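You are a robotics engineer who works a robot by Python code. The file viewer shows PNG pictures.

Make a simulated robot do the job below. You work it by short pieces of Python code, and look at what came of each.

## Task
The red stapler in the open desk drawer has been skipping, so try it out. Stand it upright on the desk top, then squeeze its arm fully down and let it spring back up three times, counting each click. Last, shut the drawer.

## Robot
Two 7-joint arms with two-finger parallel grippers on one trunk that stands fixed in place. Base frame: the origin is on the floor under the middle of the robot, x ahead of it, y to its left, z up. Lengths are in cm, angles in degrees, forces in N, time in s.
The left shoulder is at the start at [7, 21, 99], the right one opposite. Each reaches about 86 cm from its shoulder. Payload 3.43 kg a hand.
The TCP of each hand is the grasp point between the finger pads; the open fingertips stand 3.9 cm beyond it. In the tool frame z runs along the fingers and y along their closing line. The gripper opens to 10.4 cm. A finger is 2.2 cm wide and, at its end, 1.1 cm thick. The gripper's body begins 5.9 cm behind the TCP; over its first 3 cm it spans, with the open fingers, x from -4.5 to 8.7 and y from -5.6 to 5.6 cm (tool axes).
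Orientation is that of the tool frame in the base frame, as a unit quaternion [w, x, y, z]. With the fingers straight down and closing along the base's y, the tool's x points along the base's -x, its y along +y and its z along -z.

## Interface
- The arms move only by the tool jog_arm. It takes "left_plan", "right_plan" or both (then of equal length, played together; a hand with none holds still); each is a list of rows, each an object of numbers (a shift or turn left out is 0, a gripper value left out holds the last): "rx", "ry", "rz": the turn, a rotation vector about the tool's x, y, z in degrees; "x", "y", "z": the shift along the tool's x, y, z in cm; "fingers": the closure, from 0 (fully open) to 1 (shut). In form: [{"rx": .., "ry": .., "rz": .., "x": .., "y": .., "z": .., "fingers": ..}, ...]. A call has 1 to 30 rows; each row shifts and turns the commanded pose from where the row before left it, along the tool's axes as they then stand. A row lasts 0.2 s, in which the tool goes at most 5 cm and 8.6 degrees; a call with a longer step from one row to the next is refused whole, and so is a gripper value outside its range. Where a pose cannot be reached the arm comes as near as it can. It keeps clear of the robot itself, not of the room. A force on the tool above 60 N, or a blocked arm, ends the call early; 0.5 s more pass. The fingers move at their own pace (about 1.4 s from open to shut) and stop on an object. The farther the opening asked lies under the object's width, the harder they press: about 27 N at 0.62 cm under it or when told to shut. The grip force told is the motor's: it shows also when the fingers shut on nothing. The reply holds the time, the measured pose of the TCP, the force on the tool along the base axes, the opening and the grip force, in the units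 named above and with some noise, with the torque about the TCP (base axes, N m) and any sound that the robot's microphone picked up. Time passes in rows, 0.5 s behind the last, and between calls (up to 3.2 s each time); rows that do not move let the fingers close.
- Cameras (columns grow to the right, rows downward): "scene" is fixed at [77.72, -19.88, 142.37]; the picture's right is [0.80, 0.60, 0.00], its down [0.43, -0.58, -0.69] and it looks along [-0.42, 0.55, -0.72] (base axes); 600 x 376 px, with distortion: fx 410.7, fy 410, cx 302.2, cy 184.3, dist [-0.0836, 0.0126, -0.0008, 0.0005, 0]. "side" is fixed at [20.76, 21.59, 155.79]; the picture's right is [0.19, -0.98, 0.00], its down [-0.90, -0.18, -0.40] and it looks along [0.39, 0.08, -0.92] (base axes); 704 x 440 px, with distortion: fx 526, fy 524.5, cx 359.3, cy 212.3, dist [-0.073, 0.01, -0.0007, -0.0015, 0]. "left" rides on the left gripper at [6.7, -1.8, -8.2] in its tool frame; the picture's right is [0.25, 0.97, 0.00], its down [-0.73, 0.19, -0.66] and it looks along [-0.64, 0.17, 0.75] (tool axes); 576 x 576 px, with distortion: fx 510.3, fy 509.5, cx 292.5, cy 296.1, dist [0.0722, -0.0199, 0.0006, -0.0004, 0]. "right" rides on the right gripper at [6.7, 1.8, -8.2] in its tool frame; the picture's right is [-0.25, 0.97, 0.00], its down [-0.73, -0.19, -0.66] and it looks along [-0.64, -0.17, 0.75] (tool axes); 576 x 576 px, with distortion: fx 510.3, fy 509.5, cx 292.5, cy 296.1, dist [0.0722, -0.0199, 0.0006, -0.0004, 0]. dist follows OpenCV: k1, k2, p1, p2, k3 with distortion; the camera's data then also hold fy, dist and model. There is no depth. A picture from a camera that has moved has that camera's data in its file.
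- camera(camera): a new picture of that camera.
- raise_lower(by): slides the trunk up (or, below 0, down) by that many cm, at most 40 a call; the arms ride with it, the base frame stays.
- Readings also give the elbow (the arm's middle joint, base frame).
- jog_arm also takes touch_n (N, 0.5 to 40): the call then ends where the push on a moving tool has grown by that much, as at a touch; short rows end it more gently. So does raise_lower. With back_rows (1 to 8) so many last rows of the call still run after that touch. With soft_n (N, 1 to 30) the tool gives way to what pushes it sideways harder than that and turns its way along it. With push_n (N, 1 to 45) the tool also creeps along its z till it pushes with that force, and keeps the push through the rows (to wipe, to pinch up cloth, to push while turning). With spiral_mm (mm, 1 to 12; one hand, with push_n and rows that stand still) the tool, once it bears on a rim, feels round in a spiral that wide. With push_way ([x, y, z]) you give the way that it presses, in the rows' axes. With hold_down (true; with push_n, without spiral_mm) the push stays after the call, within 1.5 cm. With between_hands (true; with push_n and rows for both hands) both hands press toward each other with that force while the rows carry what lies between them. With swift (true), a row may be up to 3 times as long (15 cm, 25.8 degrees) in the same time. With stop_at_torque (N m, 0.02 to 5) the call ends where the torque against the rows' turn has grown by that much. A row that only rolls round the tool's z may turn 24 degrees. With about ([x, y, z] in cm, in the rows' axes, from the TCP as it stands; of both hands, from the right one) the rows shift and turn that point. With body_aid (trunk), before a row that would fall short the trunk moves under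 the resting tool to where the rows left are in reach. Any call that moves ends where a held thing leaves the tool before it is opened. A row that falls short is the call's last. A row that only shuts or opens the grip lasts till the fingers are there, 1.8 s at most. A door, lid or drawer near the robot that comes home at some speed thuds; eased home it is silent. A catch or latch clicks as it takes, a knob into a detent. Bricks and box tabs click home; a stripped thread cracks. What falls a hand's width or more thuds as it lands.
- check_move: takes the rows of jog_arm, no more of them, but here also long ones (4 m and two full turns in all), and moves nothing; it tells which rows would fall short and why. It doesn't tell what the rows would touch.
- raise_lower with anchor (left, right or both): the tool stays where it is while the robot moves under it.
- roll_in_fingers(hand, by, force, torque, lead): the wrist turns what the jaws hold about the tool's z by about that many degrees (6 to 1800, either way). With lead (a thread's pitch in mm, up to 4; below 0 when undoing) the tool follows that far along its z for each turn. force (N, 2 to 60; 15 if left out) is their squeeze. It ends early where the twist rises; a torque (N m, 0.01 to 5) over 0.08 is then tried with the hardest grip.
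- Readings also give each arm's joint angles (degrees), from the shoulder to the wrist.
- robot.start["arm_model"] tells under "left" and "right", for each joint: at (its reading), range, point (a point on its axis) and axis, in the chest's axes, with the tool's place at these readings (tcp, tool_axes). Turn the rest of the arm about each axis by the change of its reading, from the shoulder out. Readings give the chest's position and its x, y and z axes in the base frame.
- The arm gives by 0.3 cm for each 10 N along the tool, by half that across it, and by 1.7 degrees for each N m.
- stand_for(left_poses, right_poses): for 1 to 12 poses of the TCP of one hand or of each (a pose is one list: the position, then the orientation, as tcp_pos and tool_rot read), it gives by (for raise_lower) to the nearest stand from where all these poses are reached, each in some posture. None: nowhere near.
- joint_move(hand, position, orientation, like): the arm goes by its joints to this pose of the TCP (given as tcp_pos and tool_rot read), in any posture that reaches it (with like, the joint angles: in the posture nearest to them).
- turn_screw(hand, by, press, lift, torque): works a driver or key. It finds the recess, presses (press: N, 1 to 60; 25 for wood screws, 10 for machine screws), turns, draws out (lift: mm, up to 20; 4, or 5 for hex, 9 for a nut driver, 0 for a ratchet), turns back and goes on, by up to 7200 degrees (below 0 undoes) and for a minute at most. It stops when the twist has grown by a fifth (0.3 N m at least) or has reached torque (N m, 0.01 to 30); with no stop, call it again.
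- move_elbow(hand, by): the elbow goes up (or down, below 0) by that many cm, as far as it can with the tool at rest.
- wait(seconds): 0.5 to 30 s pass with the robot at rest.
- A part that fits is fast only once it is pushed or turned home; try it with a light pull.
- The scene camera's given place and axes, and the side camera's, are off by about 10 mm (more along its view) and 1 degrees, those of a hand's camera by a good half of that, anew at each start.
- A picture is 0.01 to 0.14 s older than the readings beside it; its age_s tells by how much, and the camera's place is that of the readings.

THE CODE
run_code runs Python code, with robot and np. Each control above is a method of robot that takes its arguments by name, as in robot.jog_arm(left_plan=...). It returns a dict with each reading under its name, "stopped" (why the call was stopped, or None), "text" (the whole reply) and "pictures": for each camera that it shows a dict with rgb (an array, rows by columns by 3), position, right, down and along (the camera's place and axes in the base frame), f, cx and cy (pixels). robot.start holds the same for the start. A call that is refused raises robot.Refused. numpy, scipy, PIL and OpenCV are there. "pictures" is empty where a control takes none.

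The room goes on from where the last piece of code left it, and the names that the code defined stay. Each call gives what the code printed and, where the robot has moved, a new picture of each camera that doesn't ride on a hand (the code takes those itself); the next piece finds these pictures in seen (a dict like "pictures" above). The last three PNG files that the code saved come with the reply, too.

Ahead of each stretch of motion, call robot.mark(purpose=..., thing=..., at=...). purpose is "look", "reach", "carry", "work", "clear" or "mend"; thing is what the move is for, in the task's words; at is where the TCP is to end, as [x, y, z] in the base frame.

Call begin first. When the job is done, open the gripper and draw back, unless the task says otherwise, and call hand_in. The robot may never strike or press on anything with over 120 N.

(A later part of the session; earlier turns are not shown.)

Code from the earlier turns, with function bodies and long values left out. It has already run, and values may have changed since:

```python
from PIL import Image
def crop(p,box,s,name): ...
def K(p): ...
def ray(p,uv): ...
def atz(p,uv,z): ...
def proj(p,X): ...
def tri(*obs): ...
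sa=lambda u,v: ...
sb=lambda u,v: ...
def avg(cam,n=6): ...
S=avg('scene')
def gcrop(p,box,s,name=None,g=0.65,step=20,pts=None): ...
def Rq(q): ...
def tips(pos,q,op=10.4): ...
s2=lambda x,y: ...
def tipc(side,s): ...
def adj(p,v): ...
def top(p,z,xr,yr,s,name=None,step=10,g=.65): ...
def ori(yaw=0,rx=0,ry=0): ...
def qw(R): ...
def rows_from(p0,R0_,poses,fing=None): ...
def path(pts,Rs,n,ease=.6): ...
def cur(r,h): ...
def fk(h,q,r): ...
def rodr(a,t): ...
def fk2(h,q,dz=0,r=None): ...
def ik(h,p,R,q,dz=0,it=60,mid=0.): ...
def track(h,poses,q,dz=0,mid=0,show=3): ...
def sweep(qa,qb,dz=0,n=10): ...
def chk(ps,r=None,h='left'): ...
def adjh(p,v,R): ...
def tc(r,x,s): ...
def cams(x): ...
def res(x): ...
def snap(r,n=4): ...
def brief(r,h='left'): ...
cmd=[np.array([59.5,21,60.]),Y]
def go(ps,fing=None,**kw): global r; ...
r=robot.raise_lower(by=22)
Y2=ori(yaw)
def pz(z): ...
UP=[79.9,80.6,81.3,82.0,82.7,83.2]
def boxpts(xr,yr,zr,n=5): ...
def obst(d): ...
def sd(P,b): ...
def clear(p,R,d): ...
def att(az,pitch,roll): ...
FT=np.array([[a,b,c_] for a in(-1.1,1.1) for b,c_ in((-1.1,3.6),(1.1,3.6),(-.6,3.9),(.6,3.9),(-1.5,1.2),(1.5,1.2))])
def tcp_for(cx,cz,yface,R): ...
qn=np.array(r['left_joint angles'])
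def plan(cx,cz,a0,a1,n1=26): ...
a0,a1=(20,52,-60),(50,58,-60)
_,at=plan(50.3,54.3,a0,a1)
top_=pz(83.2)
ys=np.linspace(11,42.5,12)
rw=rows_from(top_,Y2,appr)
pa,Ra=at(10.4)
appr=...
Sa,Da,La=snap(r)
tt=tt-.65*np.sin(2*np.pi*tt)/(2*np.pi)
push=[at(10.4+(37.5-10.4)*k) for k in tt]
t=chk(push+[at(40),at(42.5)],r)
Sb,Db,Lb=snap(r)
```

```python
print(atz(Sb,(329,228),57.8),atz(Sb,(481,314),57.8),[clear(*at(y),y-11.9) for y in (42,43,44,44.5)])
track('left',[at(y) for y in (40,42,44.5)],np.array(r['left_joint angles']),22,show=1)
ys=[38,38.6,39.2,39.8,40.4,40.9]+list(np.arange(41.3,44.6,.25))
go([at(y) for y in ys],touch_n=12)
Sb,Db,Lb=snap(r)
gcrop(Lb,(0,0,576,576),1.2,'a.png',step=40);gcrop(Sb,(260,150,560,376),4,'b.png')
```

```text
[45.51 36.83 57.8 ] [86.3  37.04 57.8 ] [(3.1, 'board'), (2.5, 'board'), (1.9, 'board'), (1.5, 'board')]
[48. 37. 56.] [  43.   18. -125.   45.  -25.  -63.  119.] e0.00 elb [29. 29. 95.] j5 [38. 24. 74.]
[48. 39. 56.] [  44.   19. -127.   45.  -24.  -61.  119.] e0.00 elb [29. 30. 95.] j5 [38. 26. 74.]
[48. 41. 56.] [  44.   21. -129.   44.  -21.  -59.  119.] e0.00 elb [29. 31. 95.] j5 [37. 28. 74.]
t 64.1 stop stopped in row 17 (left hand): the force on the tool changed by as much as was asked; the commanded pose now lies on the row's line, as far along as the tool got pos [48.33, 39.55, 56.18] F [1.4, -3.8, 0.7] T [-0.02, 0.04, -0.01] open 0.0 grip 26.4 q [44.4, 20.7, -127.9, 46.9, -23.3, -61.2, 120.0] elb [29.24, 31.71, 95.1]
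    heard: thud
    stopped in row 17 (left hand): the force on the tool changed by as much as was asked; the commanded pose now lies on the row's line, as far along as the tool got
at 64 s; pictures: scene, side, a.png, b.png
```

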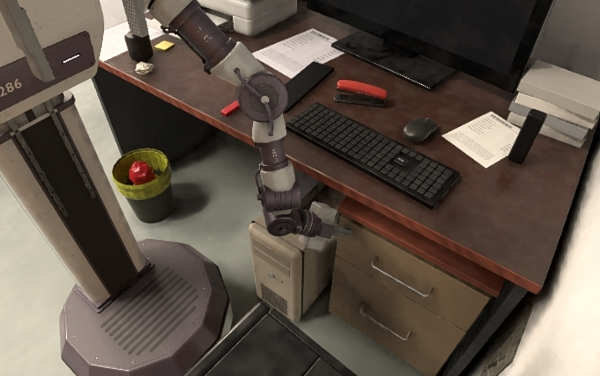

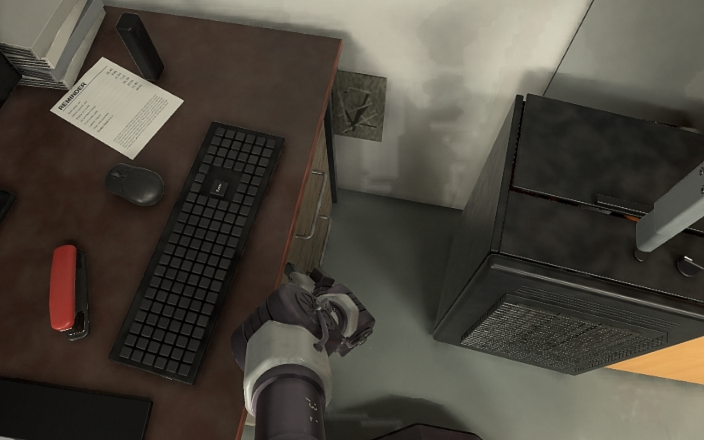

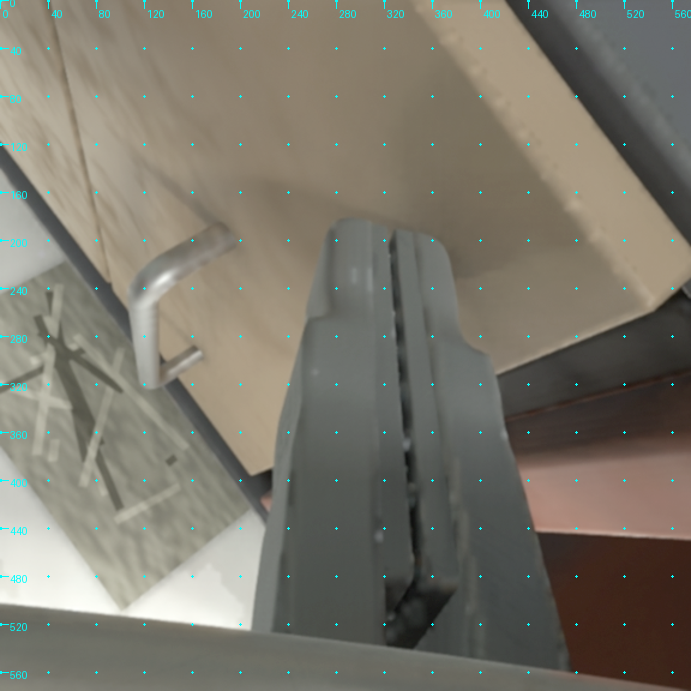

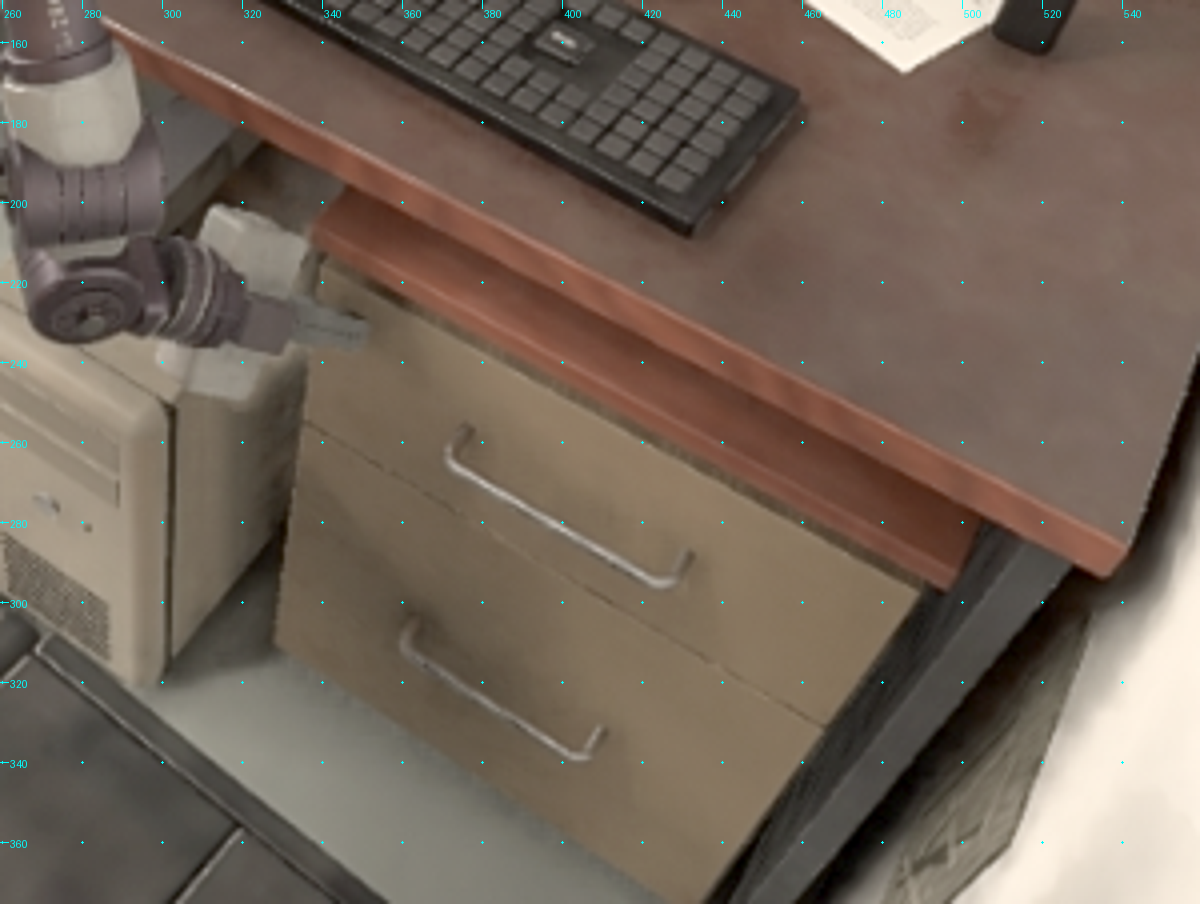

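```python
e=cmd[0]+[-1.5,-16,6]; ps=path([cmd[0],cmd[0]+[-.7,-5,.8],e],[cmd[1],cmd[1],att(40,48,-60)],10)
t=chk(ps,r); print(t,[clear(p,R,30.6) for p,R in ps])
if t.startswith('every'):
    robot.mark(purpose='clear',thing='desk drawer',at=[float(a) for a in e])
    go(ps,fing=[None]*4+[0.0]*6)
Sf,Df,Lf=snap(r)
gcrop(Sf,(200,20,600,376),3,'a.png',step=100)
Image.fromarray(np.clip(np.abs(Sf['rgb'].astype(int)-S['rgb'])*3,0,255).astype(np.uint8)).resize((1200,752)).save('b.png')
```

```text
every row is in reach [(2.9, 'board'), (3.8, 'board'), (5.4, 'board'), (7.1, 'pc'), (8.6, 'top'), (9.5, 'top'), (10.5, 'top'), (10.4, 'cab'), (10.1, 'cab'), (9.9, 'cab')]
t 67.1 stop None pos [46.72, 23.57, 61.95] F [-0.2, -0.5, -0.8] T [0.02, -0.01, 0.0] open 10.33 grip 0.1 q [47.7, 21.9, -109.3, 76.4, -43.6, -78.5, 118.2] elb [31.39, 31.7, 97.23]
at 67 s; pictures: scene, side, a.png, b.png
```

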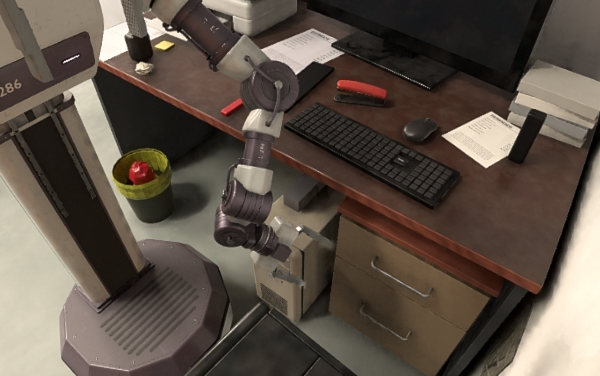

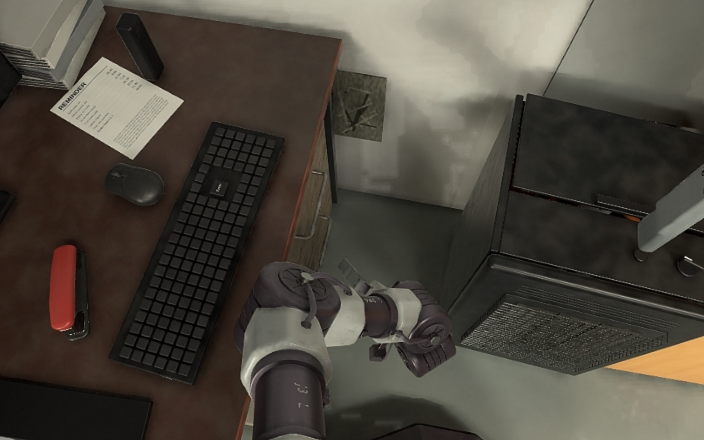

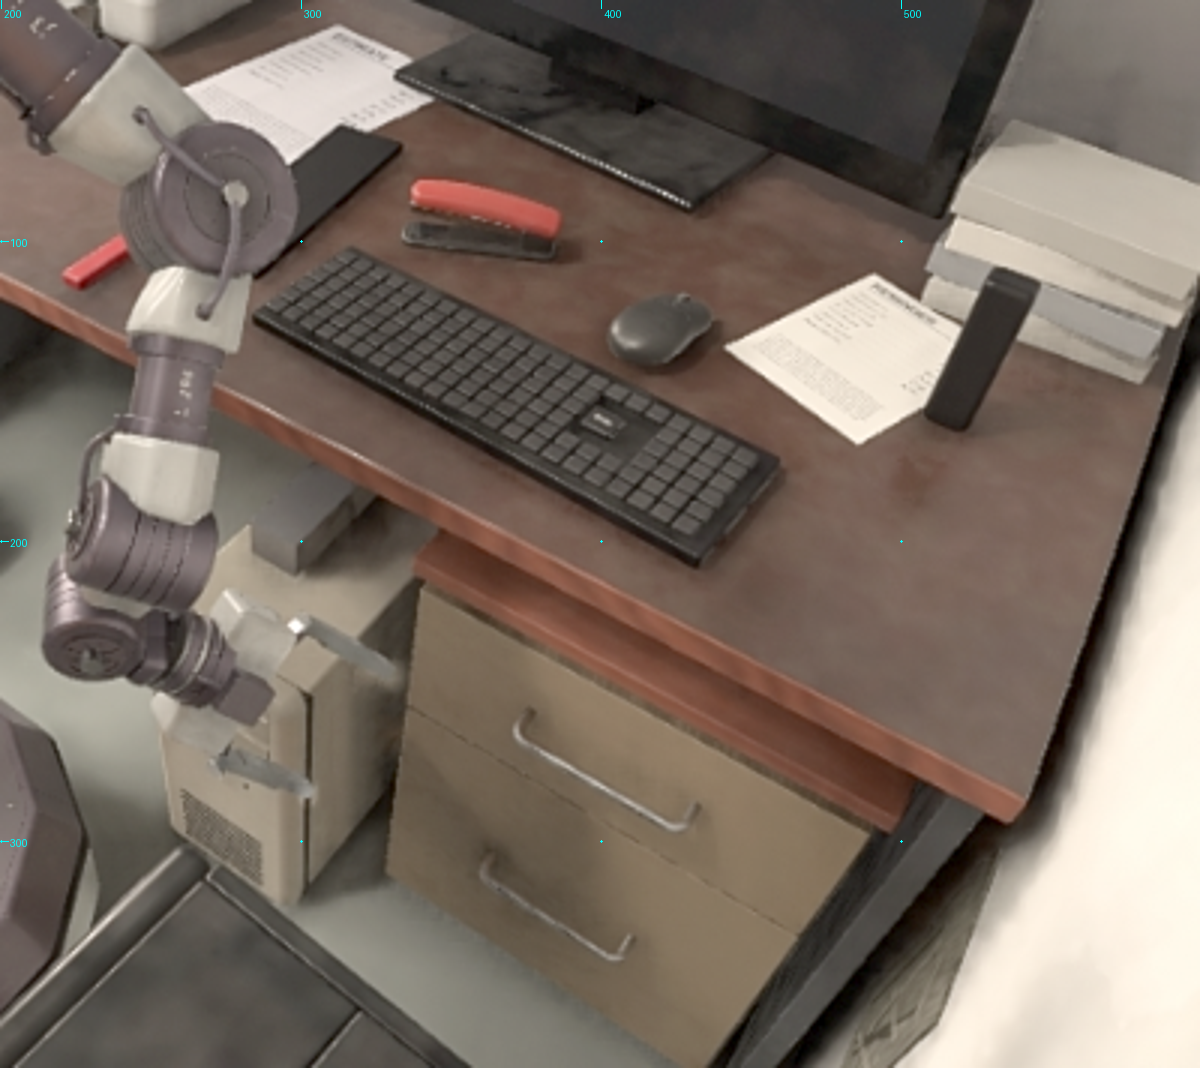

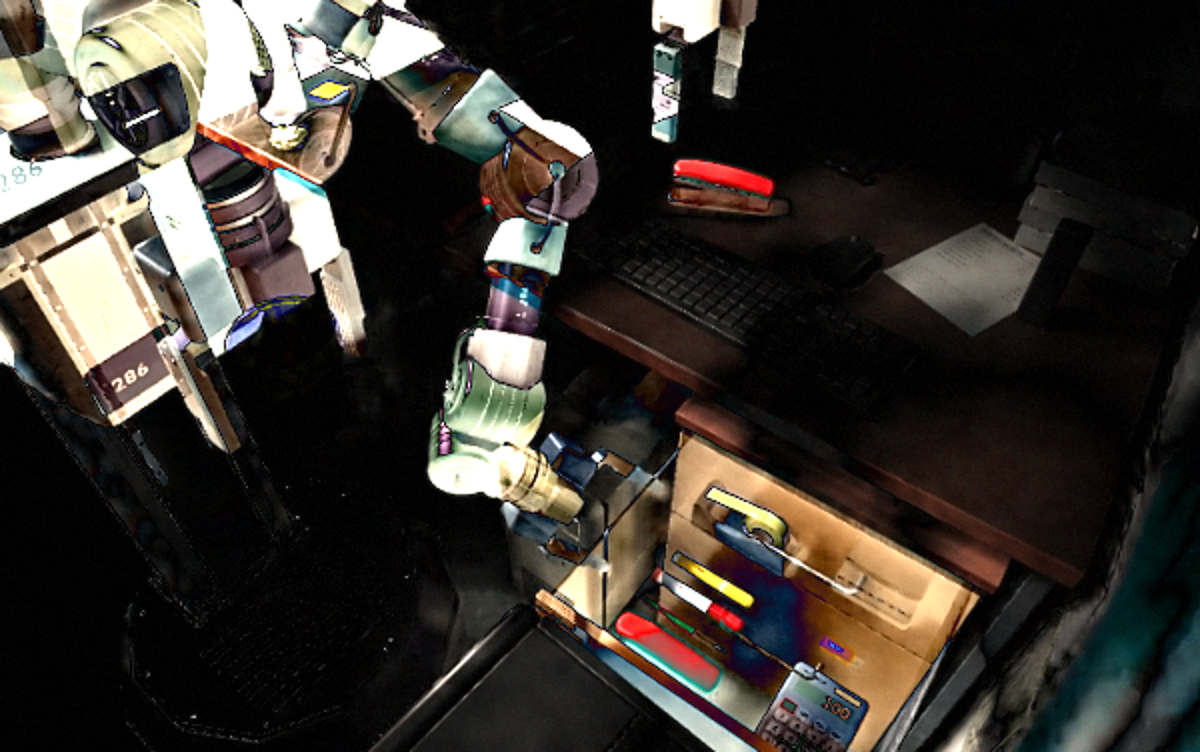

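Request:
hand_in()

```text
Handed in.
```

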